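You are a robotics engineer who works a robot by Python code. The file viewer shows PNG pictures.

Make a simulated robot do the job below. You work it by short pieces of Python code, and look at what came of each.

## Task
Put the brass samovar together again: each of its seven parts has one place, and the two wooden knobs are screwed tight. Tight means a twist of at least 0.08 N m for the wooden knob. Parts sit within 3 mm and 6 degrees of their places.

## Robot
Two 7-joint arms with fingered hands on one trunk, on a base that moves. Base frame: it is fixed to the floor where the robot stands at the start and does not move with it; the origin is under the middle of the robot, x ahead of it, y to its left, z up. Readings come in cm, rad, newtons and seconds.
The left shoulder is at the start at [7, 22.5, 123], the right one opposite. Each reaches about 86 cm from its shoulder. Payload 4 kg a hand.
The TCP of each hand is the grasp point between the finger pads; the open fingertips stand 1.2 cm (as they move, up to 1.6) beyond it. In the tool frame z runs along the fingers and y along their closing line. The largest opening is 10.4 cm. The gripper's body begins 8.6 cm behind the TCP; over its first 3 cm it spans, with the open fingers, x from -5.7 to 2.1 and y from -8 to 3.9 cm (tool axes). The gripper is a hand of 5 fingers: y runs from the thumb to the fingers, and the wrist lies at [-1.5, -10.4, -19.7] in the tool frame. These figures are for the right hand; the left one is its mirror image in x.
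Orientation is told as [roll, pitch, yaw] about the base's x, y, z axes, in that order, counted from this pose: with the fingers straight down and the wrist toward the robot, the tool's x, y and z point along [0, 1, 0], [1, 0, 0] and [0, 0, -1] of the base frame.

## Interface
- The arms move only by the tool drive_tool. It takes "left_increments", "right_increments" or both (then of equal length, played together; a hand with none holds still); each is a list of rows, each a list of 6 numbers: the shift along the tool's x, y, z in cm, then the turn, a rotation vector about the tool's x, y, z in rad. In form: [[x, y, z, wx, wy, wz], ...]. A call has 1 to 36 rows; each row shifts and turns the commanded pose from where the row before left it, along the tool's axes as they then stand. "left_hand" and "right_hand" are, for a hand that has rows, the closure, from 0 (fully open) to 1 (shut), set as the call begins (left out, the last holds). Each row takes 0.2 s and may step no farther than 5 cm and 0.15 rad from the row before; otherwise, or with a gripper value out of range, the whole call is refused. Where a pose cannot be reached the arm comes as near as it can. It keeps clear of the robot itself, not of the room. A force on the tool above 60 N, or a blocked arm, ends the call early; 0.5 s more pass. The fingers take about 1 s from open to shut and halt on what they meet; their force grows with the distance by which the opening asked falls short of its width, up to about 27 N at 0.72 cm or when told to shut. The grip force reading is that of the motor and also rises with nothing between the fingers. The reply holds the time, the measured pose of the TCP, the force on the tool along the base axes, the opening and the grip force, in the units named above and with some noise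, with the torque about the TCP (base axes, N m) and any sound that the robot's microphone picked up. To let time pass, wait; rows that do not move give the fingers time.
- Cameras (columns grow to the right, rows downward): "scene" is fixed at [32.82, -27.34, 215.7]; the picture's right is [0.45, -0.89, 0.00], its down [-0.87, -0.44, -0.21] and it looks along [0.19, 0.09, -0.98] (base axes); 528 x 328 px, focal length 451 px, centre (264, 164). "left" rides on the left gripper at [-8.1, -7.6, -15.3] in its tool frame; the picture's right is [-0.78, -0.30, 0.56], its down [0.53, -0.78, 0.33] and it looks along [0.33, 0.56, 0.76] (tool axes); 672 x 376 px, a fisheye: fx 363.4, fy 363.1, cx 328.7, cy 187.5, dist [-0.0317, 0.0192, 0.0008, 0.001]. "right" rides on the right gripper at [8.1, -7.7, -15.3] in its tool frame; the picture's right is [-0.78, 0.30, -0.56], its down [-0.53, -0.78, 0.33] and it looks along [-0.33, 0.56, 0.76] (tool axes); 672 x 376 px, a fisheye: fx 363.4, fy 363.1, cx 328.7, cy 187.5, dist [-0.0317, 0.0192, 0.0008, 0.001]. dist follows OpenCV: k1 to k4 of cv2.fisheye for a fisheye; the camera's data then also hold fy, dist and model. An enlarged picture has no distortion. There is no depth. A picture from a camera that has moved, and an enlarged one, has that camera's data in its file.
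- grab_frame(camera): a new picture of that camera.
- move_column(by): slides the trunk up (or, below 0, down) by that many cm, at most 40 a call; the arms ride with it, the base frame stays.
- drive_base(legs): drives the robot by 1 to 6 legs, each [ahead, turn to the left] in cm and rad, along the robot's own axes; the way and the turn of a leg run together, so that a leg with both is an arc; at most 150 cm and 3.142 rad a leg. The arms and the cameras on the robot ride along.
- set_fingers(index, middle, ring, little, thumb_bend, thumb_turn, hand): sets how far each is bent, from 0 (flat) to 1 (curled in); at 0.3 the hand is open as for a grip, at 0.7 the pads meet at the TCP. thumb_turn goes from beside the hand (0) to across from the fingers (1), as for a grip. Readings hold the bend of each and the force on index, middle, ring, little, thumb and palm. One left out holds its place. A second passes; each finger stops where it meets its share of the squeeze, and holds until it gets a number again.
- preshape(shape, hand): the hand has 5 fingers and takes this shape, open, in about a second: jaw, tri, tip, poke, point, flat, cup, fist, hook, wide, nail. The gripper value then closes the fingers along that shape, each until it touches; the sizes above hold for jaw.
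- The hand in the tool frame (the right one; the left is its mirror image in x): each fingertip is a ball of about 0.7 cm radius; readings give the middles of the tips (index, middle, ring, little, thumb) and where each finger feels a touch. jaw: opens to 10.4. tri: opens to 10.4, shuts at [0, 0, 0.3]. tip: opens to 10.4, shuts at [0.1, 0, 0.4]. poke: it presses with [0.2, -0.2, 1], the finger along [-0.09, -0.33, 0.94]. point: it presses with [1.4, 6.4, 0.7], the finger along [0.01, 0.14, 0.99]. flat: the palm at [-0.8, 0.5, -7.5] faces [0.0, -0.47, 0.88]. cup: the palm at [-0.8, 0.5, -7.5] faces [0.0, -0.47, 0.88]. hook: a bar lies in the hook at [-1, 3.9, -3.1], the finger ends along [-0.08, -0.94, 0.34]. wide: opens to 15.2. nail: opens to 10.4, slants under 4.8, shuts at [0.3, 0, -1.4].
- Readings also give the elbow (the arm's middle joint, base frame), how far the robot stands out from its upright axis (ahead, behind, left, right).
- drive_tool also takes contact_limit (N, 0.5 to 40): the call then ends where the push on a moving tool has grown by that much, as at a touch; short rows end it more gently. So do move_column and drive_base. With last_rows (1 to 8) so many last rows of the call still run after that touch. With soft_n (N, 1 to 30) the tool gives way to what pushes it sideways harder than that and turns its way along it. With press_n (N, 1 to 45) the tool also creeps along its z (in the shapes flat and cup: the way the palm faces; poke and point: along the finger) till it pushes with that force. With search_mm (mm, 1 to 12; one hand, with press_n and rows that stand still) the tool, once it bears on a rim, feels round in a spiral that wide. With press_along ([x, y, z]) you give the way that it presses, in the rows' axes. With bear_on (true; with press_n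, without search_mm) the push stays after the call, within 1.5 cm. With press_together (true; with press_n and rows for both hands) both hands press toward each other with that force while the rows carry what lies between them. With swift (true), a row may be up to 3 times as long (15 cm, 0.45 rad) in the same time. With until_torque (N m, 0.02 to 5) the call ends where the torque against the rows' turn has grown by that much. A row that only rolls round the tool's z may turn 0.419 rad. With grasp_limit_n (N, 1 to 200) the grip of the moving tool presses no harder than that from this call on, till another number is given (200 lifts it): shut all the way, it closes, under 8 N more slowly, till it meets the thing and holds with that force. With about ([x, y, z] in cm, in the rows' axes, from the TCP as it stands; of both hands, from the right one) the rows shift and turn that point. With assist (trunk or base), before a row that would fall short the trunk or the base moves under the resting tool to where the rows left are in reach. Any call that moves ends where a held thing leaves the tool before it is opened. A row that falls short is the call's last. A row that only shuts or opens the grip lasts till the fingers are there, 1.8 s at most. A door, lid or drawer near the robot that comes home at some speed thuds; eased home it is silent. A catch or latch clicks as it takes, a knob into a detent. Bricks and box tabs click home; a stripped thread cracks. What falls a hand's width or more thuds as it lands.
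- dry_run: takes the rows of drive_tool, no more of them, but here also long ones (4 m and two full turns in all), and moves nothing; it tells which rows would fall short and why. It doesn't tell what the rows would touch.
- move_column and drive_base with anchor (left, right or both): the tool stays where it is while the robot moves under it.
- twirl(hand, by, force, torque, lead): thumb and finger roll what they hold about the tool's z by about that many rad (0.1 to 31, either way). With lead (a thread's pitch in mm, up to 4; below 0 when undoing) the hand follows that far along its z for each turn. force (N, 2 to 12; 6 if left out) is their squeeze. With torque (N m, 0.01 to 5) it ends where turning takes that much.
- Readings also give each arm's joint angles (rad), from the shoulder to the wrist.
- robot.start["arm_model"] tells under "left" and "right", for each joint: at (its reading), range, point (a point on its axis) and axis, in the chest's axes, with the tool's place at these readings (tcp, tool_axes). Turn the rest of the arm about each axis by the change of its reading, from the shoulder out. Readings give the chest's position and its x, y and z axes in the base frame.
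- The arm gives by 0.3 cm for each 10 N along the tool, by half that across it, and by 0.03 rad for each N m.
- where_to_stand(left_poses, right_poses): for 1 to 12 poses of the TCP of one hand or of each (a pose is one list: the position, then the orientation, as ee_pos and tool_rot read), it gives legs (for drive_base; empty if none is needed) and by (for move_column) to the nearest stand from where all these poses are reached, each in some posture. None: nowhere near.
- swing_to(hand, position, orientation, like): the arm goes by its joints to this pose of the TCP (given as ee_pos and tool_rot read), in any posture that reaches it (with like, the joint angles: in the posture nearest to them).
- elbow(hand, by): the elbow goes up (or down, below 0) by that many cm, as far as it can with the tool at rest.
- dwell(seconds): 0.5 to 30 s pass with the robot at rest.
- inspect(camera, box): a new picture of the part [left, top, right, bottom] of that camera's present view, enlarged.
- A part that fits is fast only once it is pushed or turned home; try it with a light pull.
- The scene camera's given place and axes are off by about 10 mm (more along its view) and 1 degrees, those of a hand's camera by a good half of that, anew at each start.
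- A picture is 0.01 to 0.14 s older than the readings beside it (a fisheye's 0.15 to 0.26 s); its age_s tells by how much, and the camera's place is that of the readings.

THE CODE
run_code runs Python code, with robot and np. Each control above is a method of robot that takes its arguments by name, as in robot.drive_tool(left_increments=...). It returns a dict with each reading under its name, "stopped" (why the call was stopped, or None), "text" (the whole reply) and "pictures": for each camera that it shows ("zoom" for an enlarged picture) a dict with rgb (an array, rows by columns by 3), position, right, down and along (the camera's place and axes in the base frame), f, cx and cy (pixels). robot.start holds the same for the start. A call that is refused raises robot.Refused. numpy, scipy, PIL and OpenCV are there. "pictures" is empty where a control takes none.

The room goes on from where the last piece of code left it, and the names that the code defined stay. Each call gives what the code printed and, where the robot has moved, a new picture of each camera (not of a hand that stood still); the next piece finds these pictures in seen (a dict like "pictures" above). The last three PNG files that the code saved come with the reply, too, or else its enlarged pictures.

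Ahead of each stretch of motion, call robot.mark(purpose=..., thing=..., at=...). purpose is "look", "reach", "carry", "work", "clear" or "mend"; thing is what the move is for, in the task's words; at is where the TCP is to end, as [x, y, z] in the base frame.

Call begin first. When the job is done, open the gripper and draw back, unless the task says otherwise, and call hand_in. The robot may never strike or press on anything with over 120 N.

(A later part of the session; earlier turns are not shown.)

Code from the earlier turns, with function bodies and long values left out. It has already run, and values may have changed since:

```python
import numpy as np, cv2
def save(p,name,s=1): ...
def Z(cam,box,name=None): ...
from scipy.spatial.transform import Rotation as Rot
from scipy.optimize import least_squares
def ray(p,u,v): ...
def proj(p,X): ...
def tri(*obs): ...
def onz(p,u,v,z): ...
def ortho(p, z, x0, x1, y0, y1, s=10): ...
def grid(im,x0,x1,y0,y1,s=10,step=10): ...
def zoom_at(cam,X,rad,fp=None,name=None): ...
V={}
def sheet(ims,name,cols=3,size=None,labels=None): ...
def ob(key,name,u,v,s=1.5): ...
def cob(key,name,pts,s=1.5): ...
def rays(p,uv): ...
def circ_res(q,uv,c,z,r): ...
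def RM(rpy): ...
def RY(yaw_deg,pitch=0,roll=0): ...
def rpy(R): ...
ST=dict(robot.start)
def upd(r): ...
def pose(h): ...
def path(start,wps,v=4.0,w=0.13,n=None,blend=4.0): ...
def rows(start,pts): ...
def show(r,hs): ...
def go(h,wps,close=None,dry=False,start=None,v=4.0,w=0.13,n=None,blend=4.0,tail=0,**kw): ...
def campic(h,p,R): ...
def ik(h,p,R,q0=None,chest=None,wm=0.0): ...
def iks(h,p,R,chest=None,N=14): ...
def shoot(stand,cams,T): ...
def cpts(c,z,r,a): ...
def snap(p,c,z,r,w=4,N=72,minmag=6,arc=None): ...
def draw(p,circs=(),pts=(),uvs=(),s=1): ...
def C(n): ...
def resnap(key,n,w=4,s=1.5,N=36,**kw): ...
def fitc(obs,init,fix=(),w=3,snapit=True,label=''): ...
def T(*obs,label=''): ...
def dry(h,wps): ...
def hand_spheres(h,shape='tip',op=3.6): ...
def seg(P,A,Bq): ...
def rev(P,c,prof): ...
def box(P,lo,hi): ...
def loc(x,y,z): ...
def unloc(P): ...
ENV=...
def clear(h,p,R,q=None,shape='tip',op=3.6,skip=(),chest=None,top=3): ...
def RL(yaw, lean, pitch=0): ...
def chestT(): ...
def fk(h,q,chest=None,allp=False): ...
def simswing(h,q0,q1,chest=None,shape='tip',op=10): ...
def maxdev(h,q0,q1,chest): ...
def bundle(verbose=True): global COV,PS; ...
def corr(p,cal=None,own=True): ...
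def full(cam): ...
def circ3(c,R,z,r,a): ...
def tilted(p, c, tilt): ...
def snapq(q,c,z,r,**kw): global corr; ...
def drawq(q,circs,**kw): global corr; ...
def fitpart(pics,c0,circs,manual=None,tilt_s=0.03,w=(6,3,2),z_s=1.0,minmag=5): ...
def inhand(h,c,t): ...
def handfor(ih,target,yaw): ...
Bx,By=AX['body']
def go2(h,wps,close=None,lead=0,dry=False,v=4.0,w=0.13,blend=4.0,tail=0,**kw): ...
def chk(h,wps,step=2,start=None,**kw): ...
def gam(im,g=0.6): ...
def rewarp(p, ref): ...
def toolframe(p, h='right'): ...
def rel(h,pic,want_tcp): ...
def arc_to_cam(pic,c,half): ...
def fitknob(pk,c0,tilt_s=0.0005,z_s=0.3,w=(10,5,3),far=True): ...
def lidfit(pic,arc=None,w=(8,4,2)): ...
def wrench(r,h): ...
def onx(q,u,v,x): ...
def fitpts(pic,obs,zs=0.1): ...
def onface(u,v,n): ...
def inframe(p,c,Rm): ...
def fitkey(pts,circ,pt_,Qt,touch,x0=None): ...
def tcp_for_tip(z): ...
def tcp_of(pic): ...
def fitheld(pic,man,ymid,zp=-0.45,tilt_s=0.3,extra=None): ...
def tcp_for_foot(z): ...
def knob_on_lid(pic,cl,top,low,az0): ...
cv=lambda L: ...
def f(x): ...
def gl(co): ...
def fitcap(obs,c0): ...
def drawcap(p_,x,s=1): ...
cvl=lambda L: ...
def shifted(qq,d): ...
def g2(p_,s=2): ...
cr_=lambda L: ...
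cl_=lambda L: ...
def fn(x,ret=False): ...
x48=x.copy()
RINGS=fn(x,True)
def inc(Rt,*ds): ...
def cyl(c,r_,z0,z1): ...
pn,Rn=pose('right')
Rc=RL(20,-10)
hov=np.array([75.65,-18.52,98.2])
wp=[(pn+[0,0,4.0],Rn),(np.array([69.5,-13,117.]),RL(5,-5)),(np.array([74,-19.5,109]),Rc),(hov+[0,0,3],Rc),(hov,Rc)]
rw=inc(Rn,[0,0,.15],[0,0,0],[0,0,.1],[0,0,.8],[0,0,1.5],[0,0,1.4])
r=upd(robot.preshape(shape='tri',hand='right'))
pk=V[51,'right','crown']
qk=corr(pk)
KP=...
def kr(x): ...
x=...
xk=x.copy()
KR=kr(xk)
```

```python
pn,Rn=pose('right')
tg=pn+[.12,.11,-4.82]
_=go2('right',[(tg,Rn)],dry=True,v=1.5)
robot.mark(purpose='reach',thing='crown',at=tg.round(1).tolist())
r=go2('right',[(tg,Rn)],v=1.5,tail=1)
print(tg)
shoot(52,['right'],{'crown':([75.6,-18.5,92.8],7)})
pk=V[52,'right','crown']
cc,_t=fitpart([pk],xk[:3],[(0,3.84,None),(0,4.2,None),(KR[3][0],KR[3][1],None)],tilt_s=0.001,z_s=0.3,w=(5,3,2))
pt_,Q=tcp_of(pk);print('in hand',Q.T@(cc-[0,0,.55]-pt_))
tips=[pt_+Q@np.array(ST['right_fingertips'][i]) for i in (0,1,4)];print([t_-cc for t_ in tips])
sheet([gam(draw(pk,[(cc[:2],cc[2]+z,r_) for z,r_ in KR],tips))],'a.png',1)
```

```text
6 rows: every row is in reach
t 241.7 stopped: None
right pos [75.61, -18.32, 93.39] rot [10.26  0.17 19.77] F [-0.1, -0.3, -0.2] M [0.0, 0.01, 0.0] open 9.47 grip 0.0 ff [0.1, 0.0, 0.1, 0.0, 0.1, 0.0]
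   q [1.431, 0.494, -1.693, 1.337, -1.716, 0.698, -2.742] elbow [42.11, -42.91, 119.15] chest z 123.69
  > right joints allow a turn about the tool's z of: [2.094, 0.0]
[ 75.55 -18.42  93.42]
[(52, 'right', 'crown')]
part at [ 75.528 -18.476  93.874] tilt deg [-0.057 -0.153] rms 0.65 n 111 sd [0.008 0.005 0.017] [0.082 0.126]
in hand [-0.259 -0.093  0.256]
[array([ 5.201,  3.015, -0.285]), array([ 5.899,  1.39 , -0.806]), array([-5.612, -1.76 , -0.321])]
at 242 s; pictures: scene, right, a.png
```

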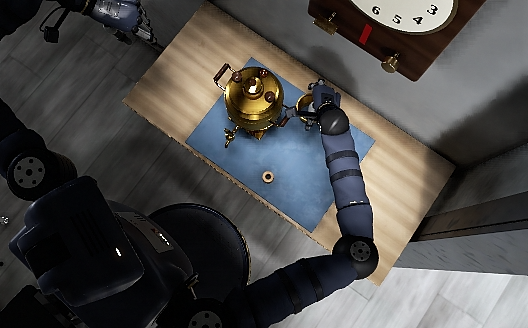

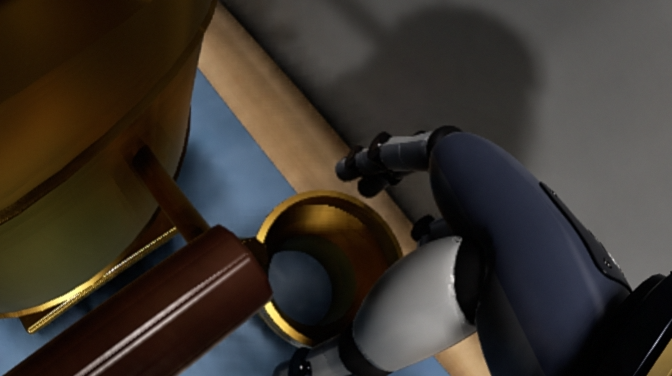

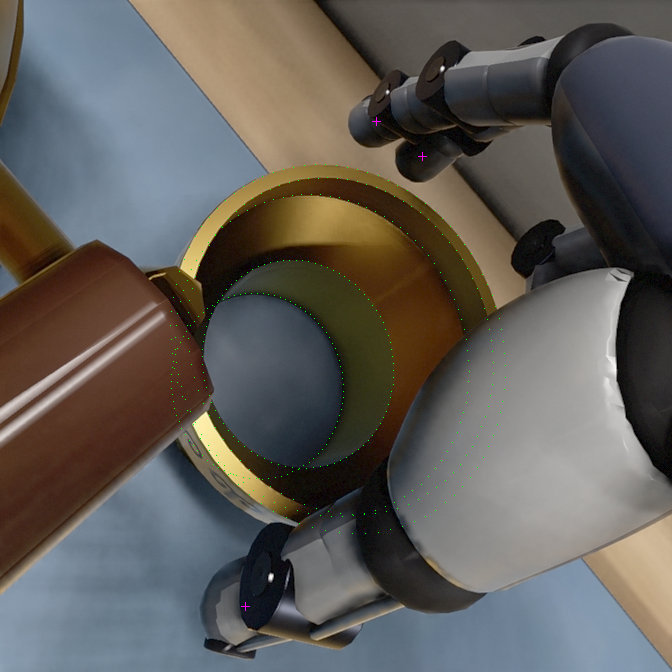

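```python
robot.mark(purpose='reach',thing='crown',at=[75.6,-18.3,93.4])
r=upd(robot.drive_tool(right_increments=[[0]*6],right_hand=1.0,grasp_limit_n=14));show(r,['right'])
print(ST['right_fingertips'],ST['right_touch'])
shoot(53,['right'],{'crown':([75.6,-18.5,92.8],7)})
pk=V[53,'right','crown']
cc,_t=fitpart([pk],cc,[(0,3.84,None),(0,4.2,None),(KR[2][0],KR[2][1],None),(KR[3][0],KR[3][1],None),(KR[4][0],KR[4][1],None)],tilt_s=0.05,z_s=0.3,w=(6,3,2))
pt_,Q=tcp_of(pk);print('in hand',Q.T@(cc-pt_))
tips=[pt_+Q@np.array(ST['right_fingertips'][i]) for i in (0,1,4)];print([t_-cc for t_ in tips])
sheet([gam(draw(pk,[(cc[:2],cc[2]+z,r_) for z,r_ in KR],tips))],'a.png',1)
pn,Rn=pose('right')
Rp=RL(20,-10)
wp=[(pn+[0,0,3.5],Rn),(np.array([75.3,-20.2,105]),Rn),(np.array([72,-21.5,113]),Rn),(np.array([68.5,-17.5,121.3]),Rn),(np.array([67.8,-8,121.6]),Rn),(np.array([67.75,-4.7,120.5]),Rn)]
def crown_clear(p):
    a=np.linspace(0,2*np.pi,24);P=np.vstack([np.c_[r_*np.cos(a),r_*np.sin(a),np.full(24,z)] for z,r_ in [(0,4.2),(-1.2,4.2),(-3.2,3.0),(-5,3.0),(-6.6,3.0),(-6.6,1.5),(-6.6,0.01)]])+p+[0,0,.3]
    return sorted((round(float(fn_(P).min()),1),n) for n,fn_ in ENV.items() if n not in('crown','table'))[:2]
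for p_,R_ in path(pose('right'),wp,v=3.0,blend=2.5): print(p_.round(1),clear('right',p_,R_,shape='tri',op=8.4,skip=('crown','table'),top=2),crown_clear(p_))
_=go2('right',wp,dry=True,v=3.0,blend=2.5)
```

```text
t 243.3 stopped: None
right pos [75.62, -18.35, 93.42] rot [10.31  0.11 19.77] F [-1.4, 0.2, 0.6] M [-0.02, -0.01, 0.0] open 7.5 grip 14.1 ff [3.3, 2.1, 0.1, 0.0, 5.9, 0.1]
   q [1.431, 0.496, -1.693, 1.337, -1.716, 0.698, -2.74] elbow [42.31, -43.05, 119.31] chest z 123.69
  > right joints allow a turn about the tool's z of: [2.094, 0.0]
[[0.92, 4.4, 0.36], [-0.85, 4.48, 0.44], [-2.49, -0.72, -5.59], [-3.54, -0.83, -6.24], [-0.01, -4.86, 0.3]] [[0.79, 3.89, 0.3], [-0.84, 4.03, 0.39], None, None, [-0.19, -4.33, 0.13]]
[(53, 'right', 'crown')]
part at [ 75.55  -18.488  93.865] tilt deg [-0.144  0.452] rms 0.87 n 170 sd [0.008 0.005 0.015] [0.105 0.103]
in hand [-0.156 -0.069 -0.258]
[array([ 3.815,  2.604, -0.42 ]), array([ 4.471,  1.004, -0.813]), array([-4.594, -1.384, -0.521])]
[ 75.6 -18.4  94.4] [(3.2, 'knobR', 'cam'), (3.7, 'hR', 'thumb')] [(4.3, 'body'), (5.0, 'plate')]
[ 75.6 -18.4  96.3] [(3.6, 'hR', 'thumb'), (3.9, 'knobR', 'cam')] [(3.8, 'body'), (5.1, 'plate')]
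[ 75.5 -18.9  99.1] [(4.1, 'hR', 'thumb'), (5.6, 'wall', 'finger')] [(4.2, 'body'), (4.3, 'hR')]
[ 75.4 -19.5 102. ] [(4.5, 'hR', 'thumb'), (5.6, 'wall', 'finger')] [(3.1, 'hR'), (4.7, 'body')]
[ 75.1 -20.1 104.8] [(4.7, 'hR', 'thumb'), (5.8, 'wall', 'finger')] [(2.6, 'hR'), (5.1, 'body')]
[ 74.3 -20.6 107.4] [(5.4, 'hR', 'thumb'), (6.6, 'wall', 'finger')] [(2.7, 'hR'), (5.5, 'body')]
[ 73.2 -21.  110.1] [(6.0, 'clock', 'palm'), (7.0, 'hR', 'thumb')] [(3.1, 'hR'), (6.4, 'body')]
[ 72.1 -21.1 112.7] [(4.9, 'clock', 'palm'), (8.7, 'wall', 'finger')] [(2.9, 'hR'), (6.5, 'body')]
[ 71.1 -20.4 115.2] [(4.4, 'clock', 'palm'), (9.8, 'wall', 'finger')] [(3.8, 'hR'), (6.4, 'body')]
[ 70.  -19.3 117.6] [(3.2, 'clock', 'palm'), (10.1, 'knobR', 'finger')] [(5.6, 'hR'), (5.8, 'knobR')]
[ 69.1 -18.  119.9] [(3.2, 'clock', 'palm'), (10.5, 'knobR', 'finger')] [(5.0, 'knobR'), (7.1, 'body')]
[ 68.4 -16.  121.2] [(3.7, 'clock', 'curled'), (10.5, 'knobR', 'finger')] [(4.4, 'knobR'), (6.8, 'cap')]
[ 68.2 -13.2 121.4] [(4.2, 'clock', 'curled'), (9.7, 'capgrip', 'finger')] [(4.0, 'knobR'), (4.7, 'cap')]
[ 68.  -10.3 121.5] [(4.8, 'clock', 'curled'), (8.4, 'capgrip', 'finger')] [(2.5, 'capgrip'), (3.4, 'cap')]
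[ 67.8  -7.5 121.3] [(5.3, 'clock', 'curled'), (7.6, 'capgrip', 'finger')] [(1.6, 'capgrip'), (3.1, 'cap')]
[ 67.8  -5.6 120.8] [(5.8, 'clock', 'curled'), (7.2, 'capgrip', 'finger')] [(1.1, 'capgrip'), (2.6, 'cap')]
[ 67.8  -4.7 120.5] [(6.2, 'clock', 'curled'), (7.0, 'capgrip', 'finger')] [(0.8, 'capgrip'), (2.3, 'cap')]
17 rows: every row is in reach
at 243 s; pictures: scene, right, a.png
```

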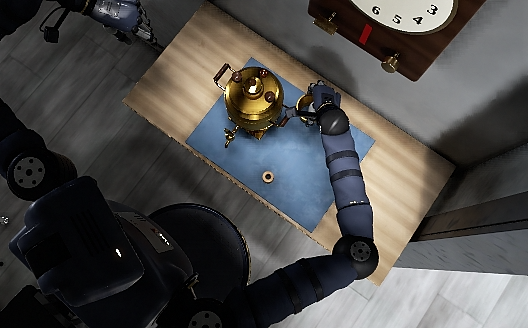

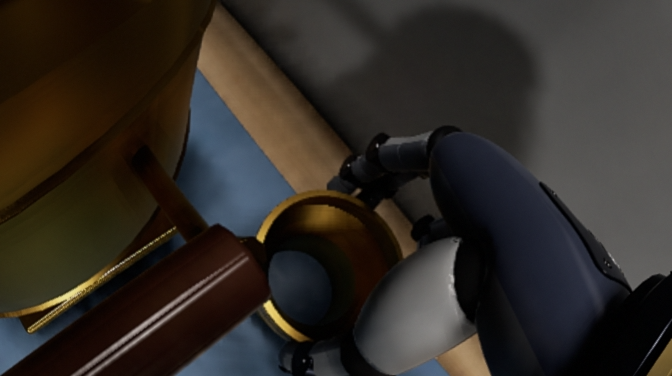

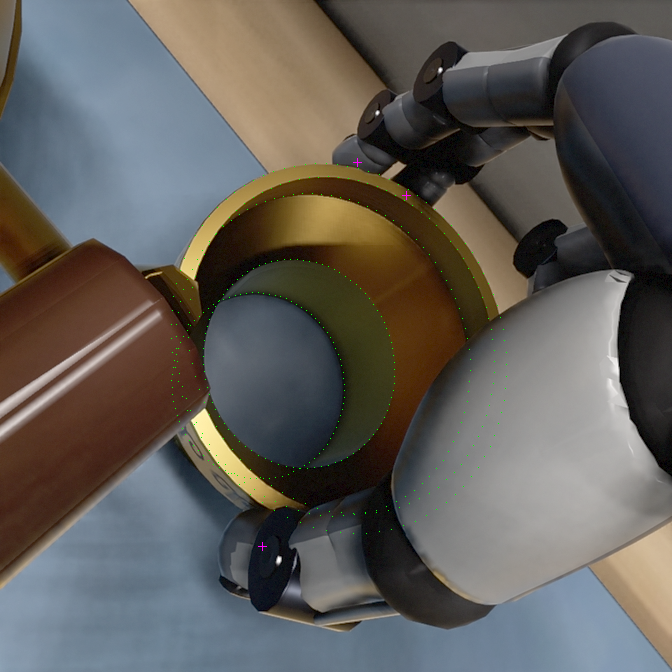

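```python
robot.mark(purpose='carry',thing='crown',at=[67.75,-4.7,121.0])
rw=[[0]*6]*2+inc(Rn,[0,0,.5],[0,0,1.0],[0,0,1.2],[0,0,.8])
r=upd(robot.drive_tool(right_increments=rw,right_hand=1.0,grasp_limit_n=24));show(r,['right'])
print(ST['right_fingertips'],ST['right_touch'])
shoot(54,['right'],{'crown':(cc+[0,0,2.5],7)})
pk=V[54,'right','crown']
KC=[(0,3.84,None),(0,4.2,None),(KR[2][0],KR[2][1],None),(KR[3][0],KR[3][1],None),(KR[4][0],KR[4][1],None)]
pt_,Q=tcp_of(pk)
cc,_t=fitpart([pk],pt_+Q@[-0.156,-0.069,-0.258],KC,tilt_s=0.05,z_s=0.3,w=(8,4,2))
print('in hand',Q.T@(cc-pt_))
sheet([gam(draw(pk,[(cc[:2],cc[2]+z,r_) for z,r_ in KR]))],'a.png',1)
pn,Rn=pose('right')
wp=[(np.array([75.4,-20.5,103.5]),Rn),(np.array([71.2,-23,112]),Rn),(np.array([66.3,-19.5,119.5]),Rn),(np.array([66.6,-11,121.9]),Rn),(np.array([67.75,-4.7,121.4]),Rn)]
for p_,R_ in path(pose('right'),wp,v=3.0,blend=2.5): print(p_.round(1),clear('right',p_,R_,shape='tri',op=8.4,skip=('crown','table'),top=2),crown_clear(p_))
_=go2('right',wp,dry=True,v=3.0,blend=2.5)
```

```text
t 244.8 stopped: None
right pos [75.83, -18.52, 96.97] rot [10.31  0.11 19.77] F [0.3, -0.4, -0.7] M [0.0, -0.02, 0.01] open 7.39 grip 23.7 ff [12.9, 11.5, 0.0, 0.0, 23.6, 0.0]
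   q [1.485, 0.511, -1.669, 1.365, -1.684, 0.757, -2.74] elbow [41.94, -43.77, 120.83] chest z 123.69
  > right joints allow a turn about the tool's z of: [2.094, 0.0]
[[0.9, 4.31, 0.44], [-0.91, 4.34, 0.39], [-2.48, -0.49, -6.54], [-3.68, -0.49, -7.01], [0.02, -4.54, 0.26]] [[0.83, 3.99, 0.37], [-0.84, 4.0, 0.36], None, None, [-0.07, -4.19, 0.11]]
[(54, 'right', 'crown')]
part at [ 75.761 -18.644  97.21 ] tilt deg [-0.179  0.22 ] rms 0.87 n 174 sd [0.009 0.005 0.016] [0.103 0.096]
in hand [-0.212 -0.022 -0.236]
[ 75.8 -18.8  97.9] [(4.1, 'hR', 'thumb'), (5.0, 'knobR', 'cam')] [(4.2, 'body'), (5.4, 'hR')]
[ 75.6 -19.4  99.8] [(4.6, 'hR', 'thumb'), (5.4, 'wall', 'finger')] [(4.1, 'hR'), (4.7, 'body')]
[ 75.3 -20.2 102.6] [(5.1, 'hR', 'thumb'), (5.6, 'wall', 'finger')] [(3.3, 'hR'), (5.3, 'body')]
[ 74.5 -21.  105.3] [(5.5, 'hR', 'thumb'), (6.3, 'wall', 'finger')] [(2.8, 'hR'), (5.6, 'body')]
[ 73.2 -21.8 107.9] [(6.7, 'hR', 'thumb'), (7.5, 'clock', 'flange')] [(3.1, 'hR'), (6.3, 'body')]
[ 72.  -22.5 110.4] [(6.4, 'clock', 'palm'), (8.5, 'hR', 'thumb')] [(3.8, 'hR'), (7.5, 'body')]
[ 70.6 -22.4 112.9] [(5.9, 'clock', 'palm'), (9.2, 'hR', 'finger')] [(3.6, 'hR'), (7.4, 'body')]
[ 69.1 -21.5 115.2] [(5.5, 'clock', 'palm'), (9.9, 'hR', 'finger')] [(4.1, 'hR'), (7.1, 'body')]
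[ 67.6 -20.4 117.5] [(5.2, 'clock', 'palm'), (9.7, 'knobR', 'finger')] [(5.8, 'hR'), (6.6, 'knobR')]
[ 66.6 -18.8 119.4] [(5.6, 'clock', 'palm'), (9.5, 'knobR', 'finger')] [(5.3, 'knobR'), (7.2, 'body')]
[ 66.4 -16.2 120.4] [(5.8, 'clock', 'curled'), (9.2, 'knobR', 'finger')] [(3.9, 'knobR'), (6.6, 'body')]
[ 66.5 -13.4 121.2] [(5.9, 'clock', 'curled'), (9.0, 'capgrip', 'finger')] [(3.8, 'knobR'), (4.7, 'cap')]
[ 66.8 -10.5 121.7] [(5.9, 'clock', 'curled'), (8.2, 'capgrip', 'finger')] [(2.9, 'capgrip'), (3.6, 'cap')]
[ 67.2  -7.6 121.6] [(5.8, 'clock', 'curled'), (7.7, 'capgrip', 'finger')] [(1.9, 'capgrip'), (3.4, 'cap')]
[ 67.6  -5.7 121.5] [(5.8, 'clock', 'curled'), (7.7, 'capgrip', 'finger')] [(1.8, 'capgrip'), (3.3, 'cap')]
[ 67.8  -4.7 121.4] [(6.0, 'clock', 'curled'), (7.7, 'capgrip', 'finger')] [(1.7, 'capgrip'), (3.2, 'cap')]
16 rows: every row is in reach
at 245 s; pictures: scene, right, a.png
```

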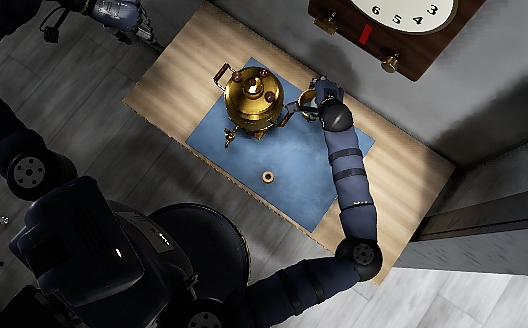

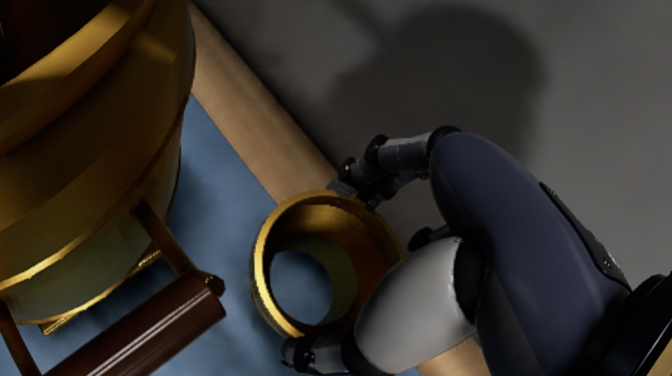

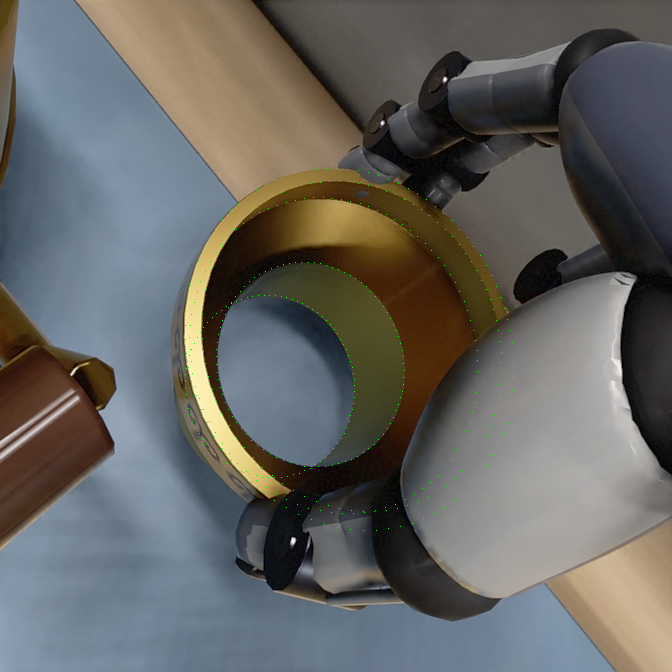

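```python
IHK=Q.T@(cc-pt_)
offk=Rn@IHK;print(offk)
tk=np.array([67.72-offk[0],-4.77-offk[1],119.2])
wp=[(np.array([75.4,-20.5,103.5]),Rn),(np.array([71.2,-23,112]),Rn),(np.array([66.3,-19.5,119.5]),Rn),(np.array([66.6,-11,122.0]),Rn),(tk+[0,0,2.7],Rn),(tk,Rn)]
for p_,R_ in path(pose('right'),wp,v=3.0,blend=2.0)[-7:]: print(p_.round(1),crown_clear(p_))
robot.mark(purpose='carry',thing='crown',at=tk.round(1).tolist())
r=go2('right',wp,v=3.0,blend=2.0,tail=1)
print(tk)
shoot(55,['right','left'],{'crown':([67.72,-4.77,116],7.5),'low':([67.72,-4.77,111.5],4.5)})
sheet([gam(V[55,c_,k_]['rgb']) for c_ in ['right','left'] for k_ in ['crown','low']],'a.png',2)
```

```text
[ 0.065 -0.243  0.195]
[ 66.4 -16.3 120.4] [(3.9, 'knobR'), (6.7, 'body')]
[ 66.5 -13.5 121.3] [(3.9, 'knobR'), (4.8, 'cap')]
[ 66.7 -10.6 121.9] [(3.1, 'capgrip'), (3.8, 'cap')]
[ 67.1  -7.7 121.9] [(2.2, 'capgrip'), (3.7, 'cap')]
[ 67.5  -5.2 121.5] [(1.8, 'capgrip'), (3.3, 'cap')]
[ 67.7  -4.5 120.2] [(0.5, 'capgrip'), (2.0, 'cap')]
[ 67.7  -4.5 119.2] [(-0.5, 'capgrip'), (1.0, 'cap')]
t 248.8 stopped: None
right pos [67.46, -4.46, 119.26] rot [10.31  0.23 19.77] F [-0.3, 0.1, -1.7] M [-0.02, 0.01, 0.05] open 7.35 grip 23.6 ff [12.8, 11.6, 0.0, 0.0, 23.4, 0.0]
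   q [1.92, 0.351, -1.552, 1.618, -1.573, 1.115, -2.285] elbow [43.27, -38.87, 134.17] chest z 123.12
  > right joints allow a turn about the tool's z of: [1.92, -0.524]
[ 67.655  -4.527 119.2  ]
[(55, 'right', 'crown'), (55, 'right', 'low'), (55, 'left', 'crown'), (55, 'left', 'low')]
at 249 s; pictures: scene, right, a.png
```

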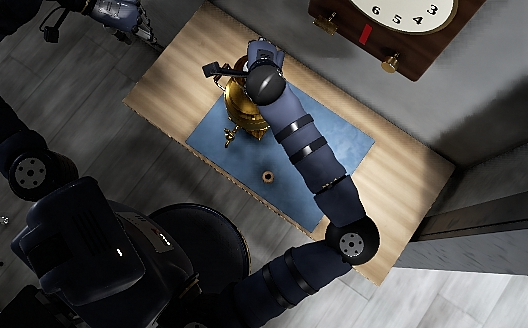

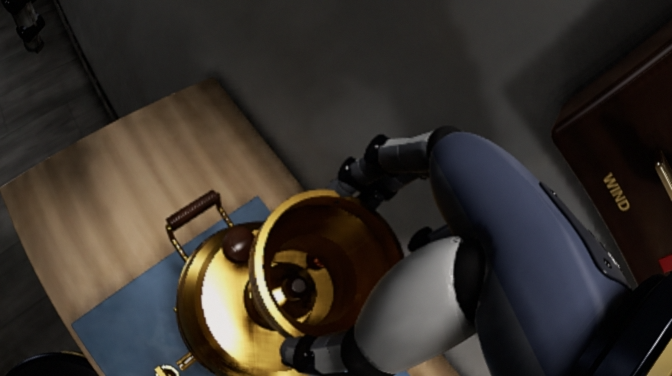

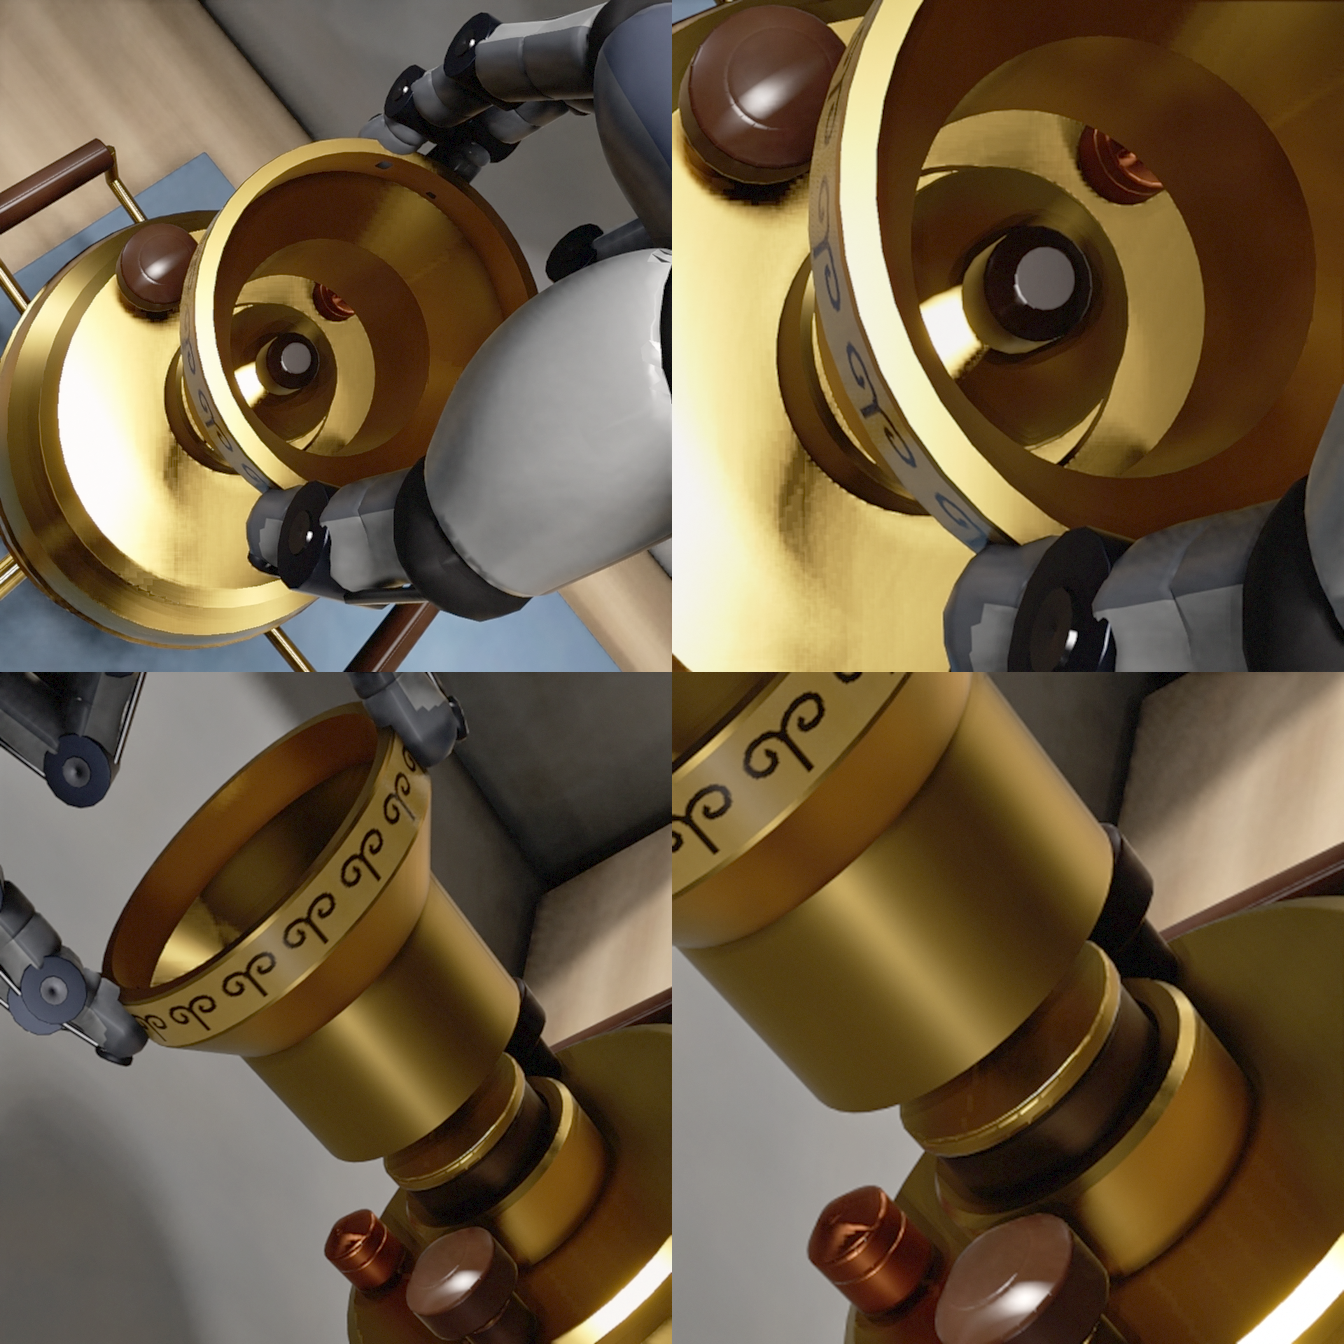

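```python
A_=lambda L,o=(0,0):np.array(L,float)-o
RK,RLo,LK,LLo=V[55,'right','crown'],V[55,'right','low'],V[55,'left','crown'],V[55,'left','low']
pt_,Q=tcp_of(RK)
cc,tt=fitpart([RK],pt_+Q@IHK,KC,tilt_s=0.05,z_s=0.3,w=(6,3,2));print('in hand',Q.T@(cc-pt_))
snR=[(RK,z,r_,snapq(tilted(RK,cc,tt),(0,0),z,r_,w=2,N=48,minmag=5)) for z,r_,_a in KC]
G_=RINGS
o1=(672,0);o2=(672,672);o3=(0,672)
samR=[(RLo,0,.3+2.076,.494,A_([(1044,247),(1074,278),(1044,309),(1014,278)],o1)),(RLo,0,.3+1.73,.794,A_([(1040,226),(1092,283),(1040,341),(986,285)],o1)),
(RLo,0,.3,2.085,A_([(990,165),(1060,178),(1110,225),(1128,300),(1118,370),(1080,425)],o1)),(RLo,1,*G_['F'][1:],A_([(778,350),(790,420),(830,478),(880,508),(795,280)],o1)),
(RK,1,G_['F'][1],5.8,A_([(58,410),(70,470),(105,530),(160,570),(75,335),(115,280)]))]
samL=[(LLo,0,.3,2.085,A_([(1108,975),(1095,1020),(1060,1070),(1010,1115),(960,1138),(925,1140)],o2)),(LLo,1,*G_['D'][1:],A_([(1178,1010),(1172,1060),(1150,1105),(1100,1170)],o2)),
(LLo,1,*G_['E'][1:],A_([(1198,1015),(1190,1070),(1165,1118)],o2)),(LLo,1,*G_['F'][1:],A_([(1254,1110),(1235,1165),(1185,1230),(1130,1270)],o2))]
botL=A_([(1113,865),(1100,915),(1060,980),(1000,1045),(940,1090),(880,1110),(840,1110)],o2)
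topL=A_([(350,712),(290,740),(210,810),(140,900),(113,965),(130,988),(180,985),(260,940),(330,865),(375,780)],o3)
def fn(x):
    c,t,ch,lo,d,rb,zb=x[:3],x[3:5],x[5:8],x[8:10],x[10:13],x[13],x[14]
    o=[circ_res(tilted(p_,c,t),uv,(0,0),z,r_) for p_,z,r_,uv in snR if len(uv)]
    o+=[circ_res(corr(p_),uv,ch[:2]+l*lo,ch[2]+z,r_) for p_,l,z,r_,uv in samR]
    o+=[circ_res(corr(p_),uv,ch[:2]+l*lo-d[:2],ch[2]+z-d[2],r_) for p_,l,z,r_,uv in samL]
    o+=[circ_res(tilted(LLo,c-d,t),botL,(0,0),zb,rb),circ_res(tilted(LK,c-d,t),topL,(0,0),0,3.84)*.5,d/.3,(lo-x48[3:5])/.03,[(zb+6.45)/.08]]
    return np.concatenate(o)
rr=least_squares(fn,[*cc,*tt,*x48[:3],0,0,*x48[5:8],3.0,-6.45],loss='soft_l1');x=rr.x;sd=np.sqrt(np.diag(np.linalg.pinv(rr.jac.T@rr.jac)))
print('crown',x[:3],np.degrees(x[3:5]),'chim',x[5:8],'lo',x[8:10],'d',x[10:13],x[13:],'rms',np.sqrt((rr.fun**2).mean()),sd)
x55=x.copy();bot=x[:3]+Rot.from_rotvec([*x[3:5],0]).as_matrix()@[0,0,x[14]]
print('collar - crown bottom',np.r_[x[5:7]+x[8:10],x[7]+G_['D'][1]]-bot,'to plate',x[7]+G_['F'][1]-bot[2])
def dr(p_,d,s=1):
    im=gam(p_['rgb']).copy()
    def put(P):
        for u,v in P-.5:
            if 0<=u<im.shape[1]-1 and 0<=v<im.shape[0]-1: im[int(round(v)),int(round(u))]=(0,255,0)
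    a=np.linspace(0,2*np.pi,120)
    for z,r_ in KR+[(x[14],x[13])]: put(proj(tilted(p_,x[:3]-d,x[3:5]),cpts((0,0),z,r_,a)))
    for l,z,r_ in [(0,.3,2.085),(0,2.376,.494),G_['D'],G_['E'],G_['F'],(1,G_['F'][1],5.8)]: put(proj(corr(p_),cpts(x[5:7]+l*x[8:10]-d[:2],x[7]+z-d[2],r_,a)))
    return im
sheet([dr(RK,np.zeros(3)),dr(RLo,np.zeros(3)),dr(LK,x[10:13]),dr(LLo,x[10:13])],'a.png',2)
```

```text
part at [ 67.38   -4.517 119.492] tilt deg [-0.104  0.104] rms 0.84 n 168 sd [0.008 0.005 0.015] [0.096 0.097]
in hand [-0.237 -0.019 -0.234]
crown [ 67.383  -4.516 119.484] [-0.167  0.07 ] chim [ 67.594  -4.482 111.033] lo [-0.06  -0.063] d [-0.388  0.336 -0.027] [ 2.989 -6.57 ] rms 1.682414500852683 [0.008 0.005 0.015 0.002 0.002 0.02  0.012 0.05  0.014 0.018 0.054 0.121 0.055 0.027 0.036]
collar - crown bottom [ 0.16  -0.01  -2.948] to plate -4.9906406293318355
at 249 s; pictures: a.png
```

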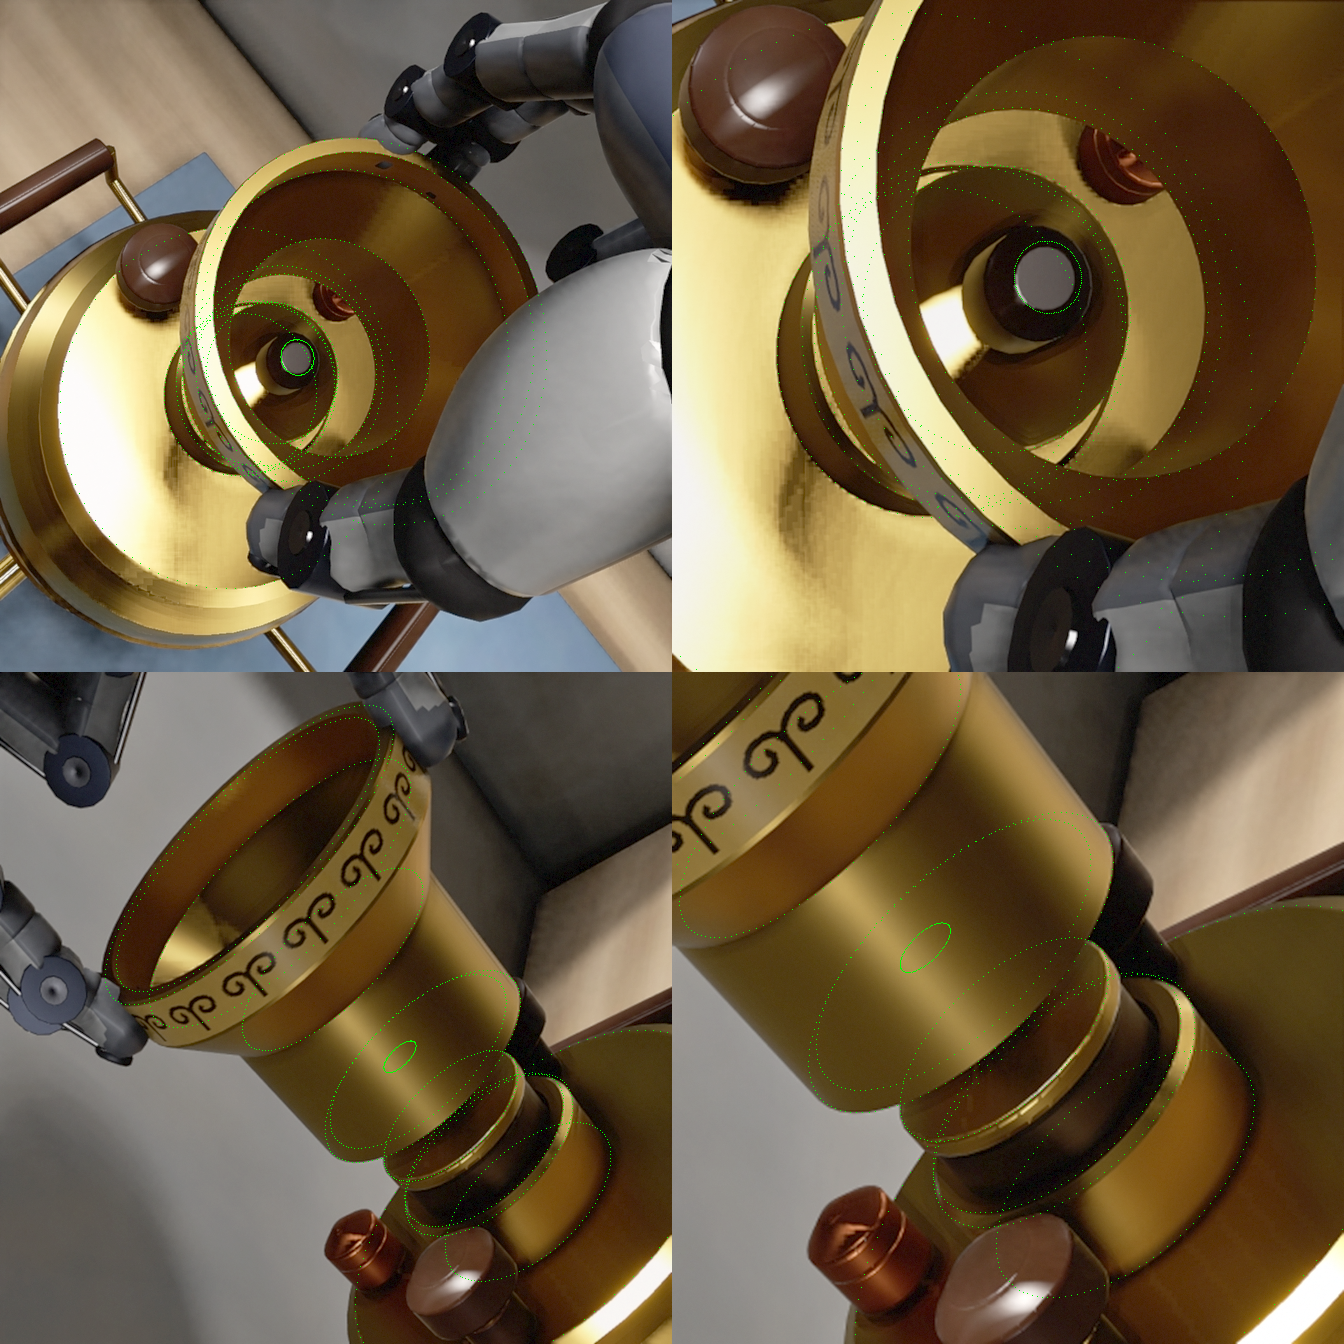

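```python
pn,Rn=pose('right')
rw=inc(Rn,[.08,0,-.3],[.08,-.01,-.5],[0,0,-.5],[0,0,-.5],[0,0,-.45],[0,0,-.25],[0,0,0])
robot.mark(purpose='carry',thing='crown',at=(pn+[.16,0,-5.0]).round(1).tolist())
r=upd(robot.drive_tool(right_increments=rw,contact_limit=3));show(r,['right'])
shoot(56,['right','left'],{'crown':([67.72,-4.77,113.5],7.5),'low':([67.72,-4.77,110.5],4.5)})
sheet([gam(V[56,c_,k_]['rgb']) for c_ in ['right','left'] for k_ in ['crown','low']],'a.png',2)
```

```text
t 250.3 stopped: None
right pos [67.55, -4.58, 116.7] rot [10.31  0.23 19.77] F [0.0, -0.2, -1.7] M [0.02, 0.03, -0.03] open 7.35 grip 23.9 ff [12.7, 11.6, 0.0, 0.1, 23.5, 0.0]
   q [1.883, 0.36, -1.576, 1.646, -1.62, 1.079, -2.26] elbow [43.49, -39.4, 132.95] chest z 123.12
  > right joints allow a turn about the tool's z of: [2.094, -0.524]
[(56, 'right', 'crown'), (56, 'right', 'low'), (56, 'left', 'crown'), (56, 'left', 'low')]
at 250 s; pictures: scene, right, a.png
```

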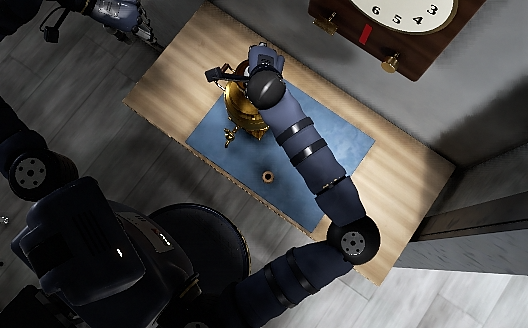

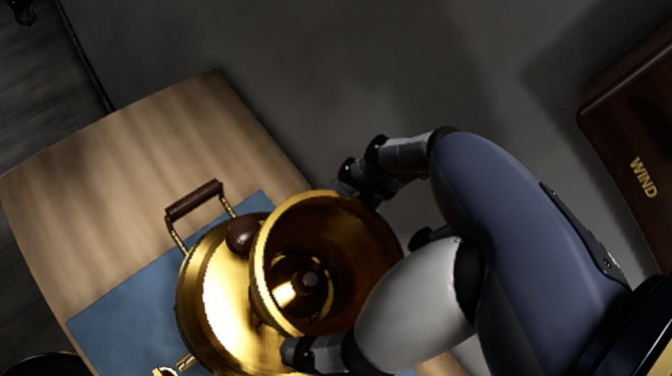

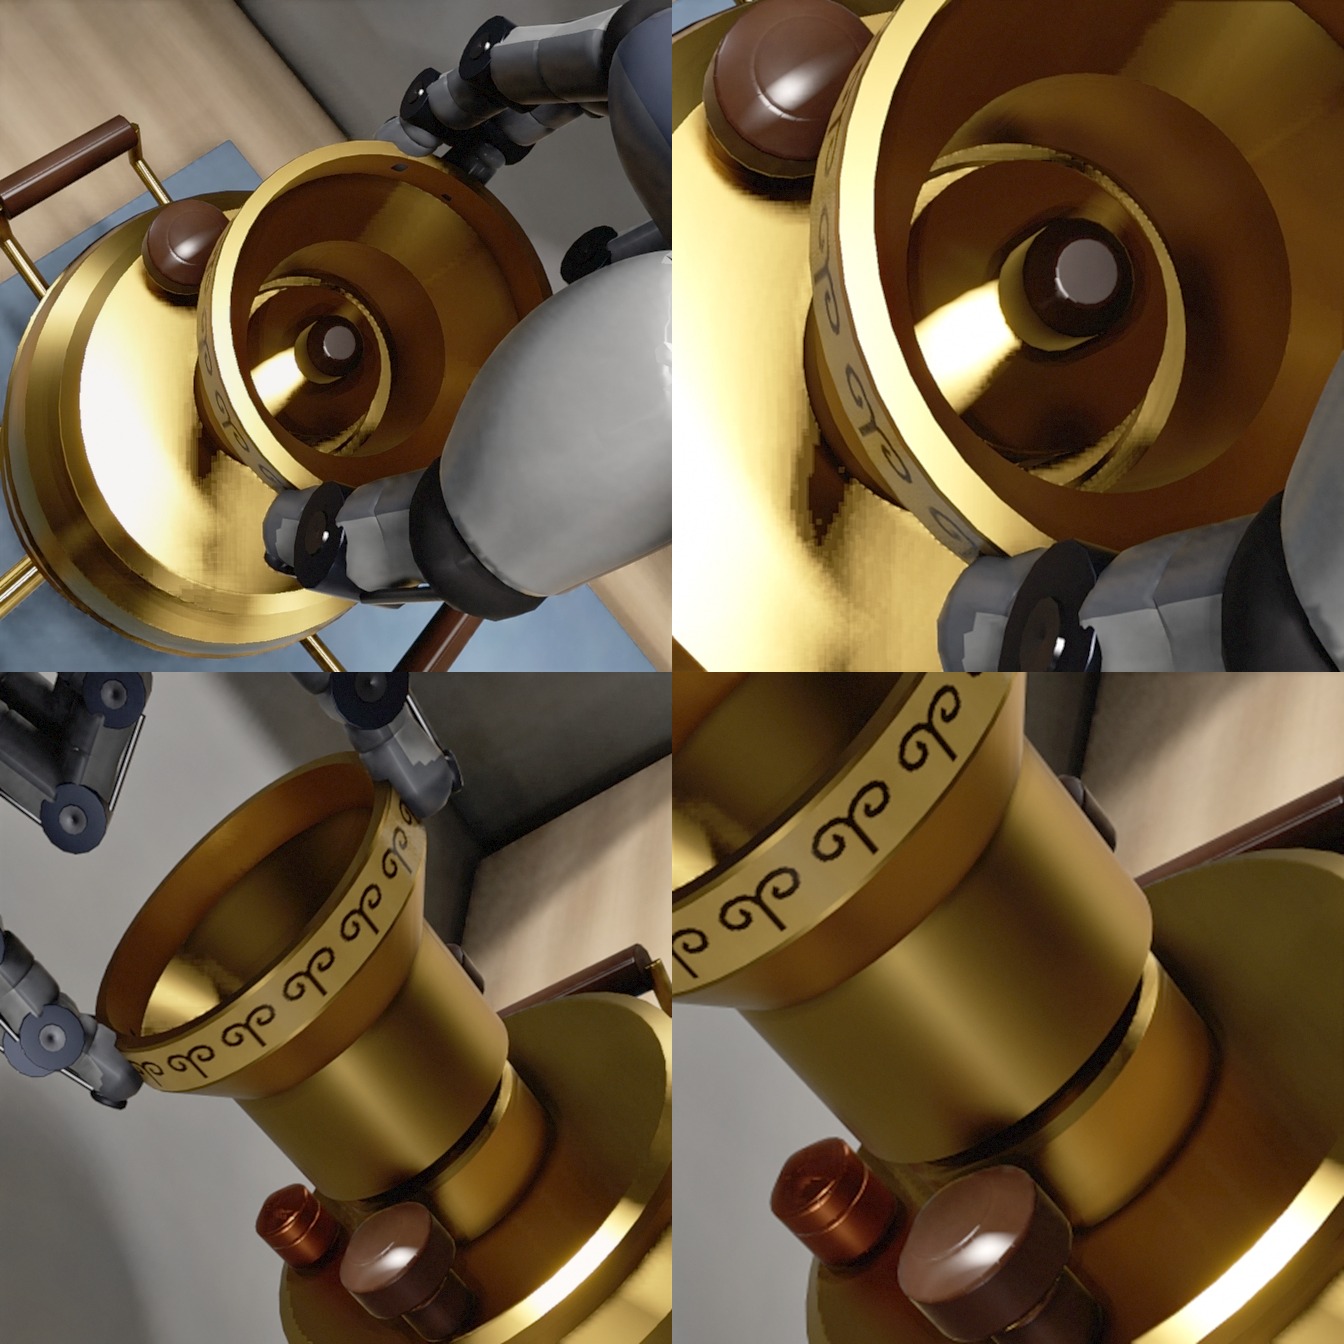

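```python
RK,RLo,LK,LLo=V[56,'right','crown'],V[56,'right','low'],V[56,'left','crown'],V[56,'left','low']
pt_,Q=tcp_of(RK)
cc,tt=fitpart([RK],pt_+Q@IHK,KC,tilt_s=0.05,z_s=0.3,w=(6,3,2));print('in hand',Q.T@(cc-pt_))
snR=[(RK,z,r_,snapq(tilted(RK,cc,tt),(0,0),z,r_,w=2,N=48,minmag=5)) for z,r_,_a in KC]
samR=[(RLo,0,.3+2.076,.43,A_([(1086,239),(1117,271),(1086,303),(1055,271)],o1)),(RLo,0,.3+1.73,.794,A_([(1080,218),(1133,275),(1080,337),(1024,280)],o1)),
(RLo,0,.3,2.085,A_([(1020,160),(1090,180),(1145,240),(1168,310),(1155,375),(1110,430)],o1)),
(RK,1,G_['F'][1],5.8,A_([(80,400),(88,470),(120,530),(175,578),(97,320),(140,260)]))]
samL=[(LLo,1,*G_['D'][1:],A_([(1142,985),(1120,1045),(1085,1090),(1040,1130)],o2)),
(LLo,1,*G_['E'][1:],A_([(1158,985),(1140,1050),(1100,1103),(1070,1135)],o2)),(LLo,1,*G_['F'][1:],A_([(1215,1060),(1200,1115),(1160,1170),(1100,1222)],o2))]
botL=A_([(1152,925),(1143,965),(1110,1030),(1050,1095),(990,1138),(920,1163),(875,1160)],o2)
topL=A_([(345,762),(285,790),(205,858),(135,950),(107,1015),(125,1038),(175,1035),(255,988),(325,915),(372,830)],o3)
fn2=lambda x:np.r_[fn(x),(x[13]-x55[13])/.02,(x[14]-x55[14])/.03]
rr=least_squares(fn2,[*cc,*tt,*x55[5:]],loss='soft_l1');x=rr.x
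print('crown',x[:3],np.degrees(x[3:5]),'chim',x[5:8],'lo',x[8:10],'d',x[10:13],x[13:],'rms',np.sqrt((rr.fun**2).mean()))
bot=x[:3]+Rot.from_rotvec([*x[3:5],0]).as_matrix()@[0,0,x[14]]
print('collar - crown bottom',np.r_[x[5:7]+x[8:10],x[7]+G_['D'][1]]-bot,'to plate',x[7]+G_['F'][1]-bot[2])
sheet([dr(RLo,np.zeros(3)),dr(LLo,x[10:13])],'a.png',2)
```

```text
part at [ 67.53   -4.802 117.014] tilt deg [-0.111  0.193] rms 0.81 n 168 sd [0.007 0.005 0.015] [0.091 0.084]
in hand [-0.235 -0.03  -0.249]
crown [ 67.524  -4.804 117.025] [-0.083  0.208] chim [ 67.637  -4.717 110.886] lo [-0.133 -0.07 ] d [-0.575  0.471  0.094] [ 3.036 -6.516] rms 1.2705982697746514
collar - crown bottom [ 0.004  0.026 -0.69 ] to plate -2.7327047080980265
at 250 s; pictures: a.png
```

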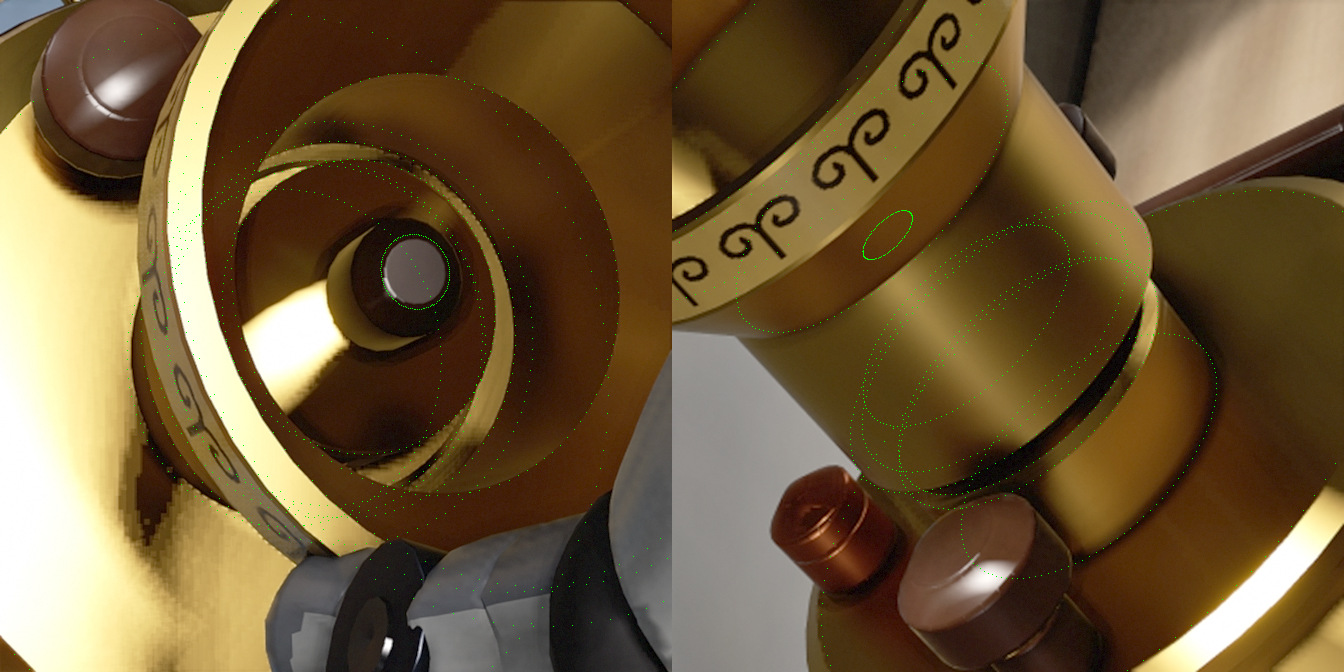

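```python
pn,Rn=pose('right')
rw=inc(Rn,*[[0,0,-.25]]*13)
robot.mark(purpose='carry',thing='crown',at=(pn+[0,0,-2.6]).round(1).tolist())
r=upd(robot.drive_tool(right_increments=rw,contact_limit=5));show(r,['right'])
print(ST['right_ee_pos']-pn)
shoot(57,['right','left'],{'crown':([67.72,-4.77,112],7.5),'low':([67.72,-4.77,109.5],4.5)})
sheet([gam(V[57,c_,k_]['rgb']) for c_ in ['right','left'] for k_ in ['crown','low']],'a.png',2)
```

```text
t 253.4 stopped: stopped in row 13 (right hand): the force on the tool changed by as much as was asked; the commanded pose now lies on the row's line, as far along as the tool got
right pos [67.65, -4.5, 114.18] rot [10.31  0.11 19.77] F [-0.3, -0.6, -0.2] M [0.01, -0.02, 0.01] open 7.36 grip 23.9 ff [13.0, 11.7, 0.0, 0.1, 23.5, 0.0]
   q [1.845, 0.363, -1.602, 1.674, -1.674, 1.045, -2.231] elbow [44.02, -39.3, 131.57] chest z 123.11
  > right joints allow a turn about the tool's z of: [2.094, -0.524]
  > stopped in row 13 (right hand): the force on the tool changed by as much as was asked; the commanded pose now lies on the row's line, as far along as the tool got
[ 0.1   0.08 -2.52]
[(57, 'right', 'crown'), (57, 'right', 'low'), (57, 'left', 'crown'), (57, 'left', 'low')]
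at 253 s; pictures: scene, right, a.png
```

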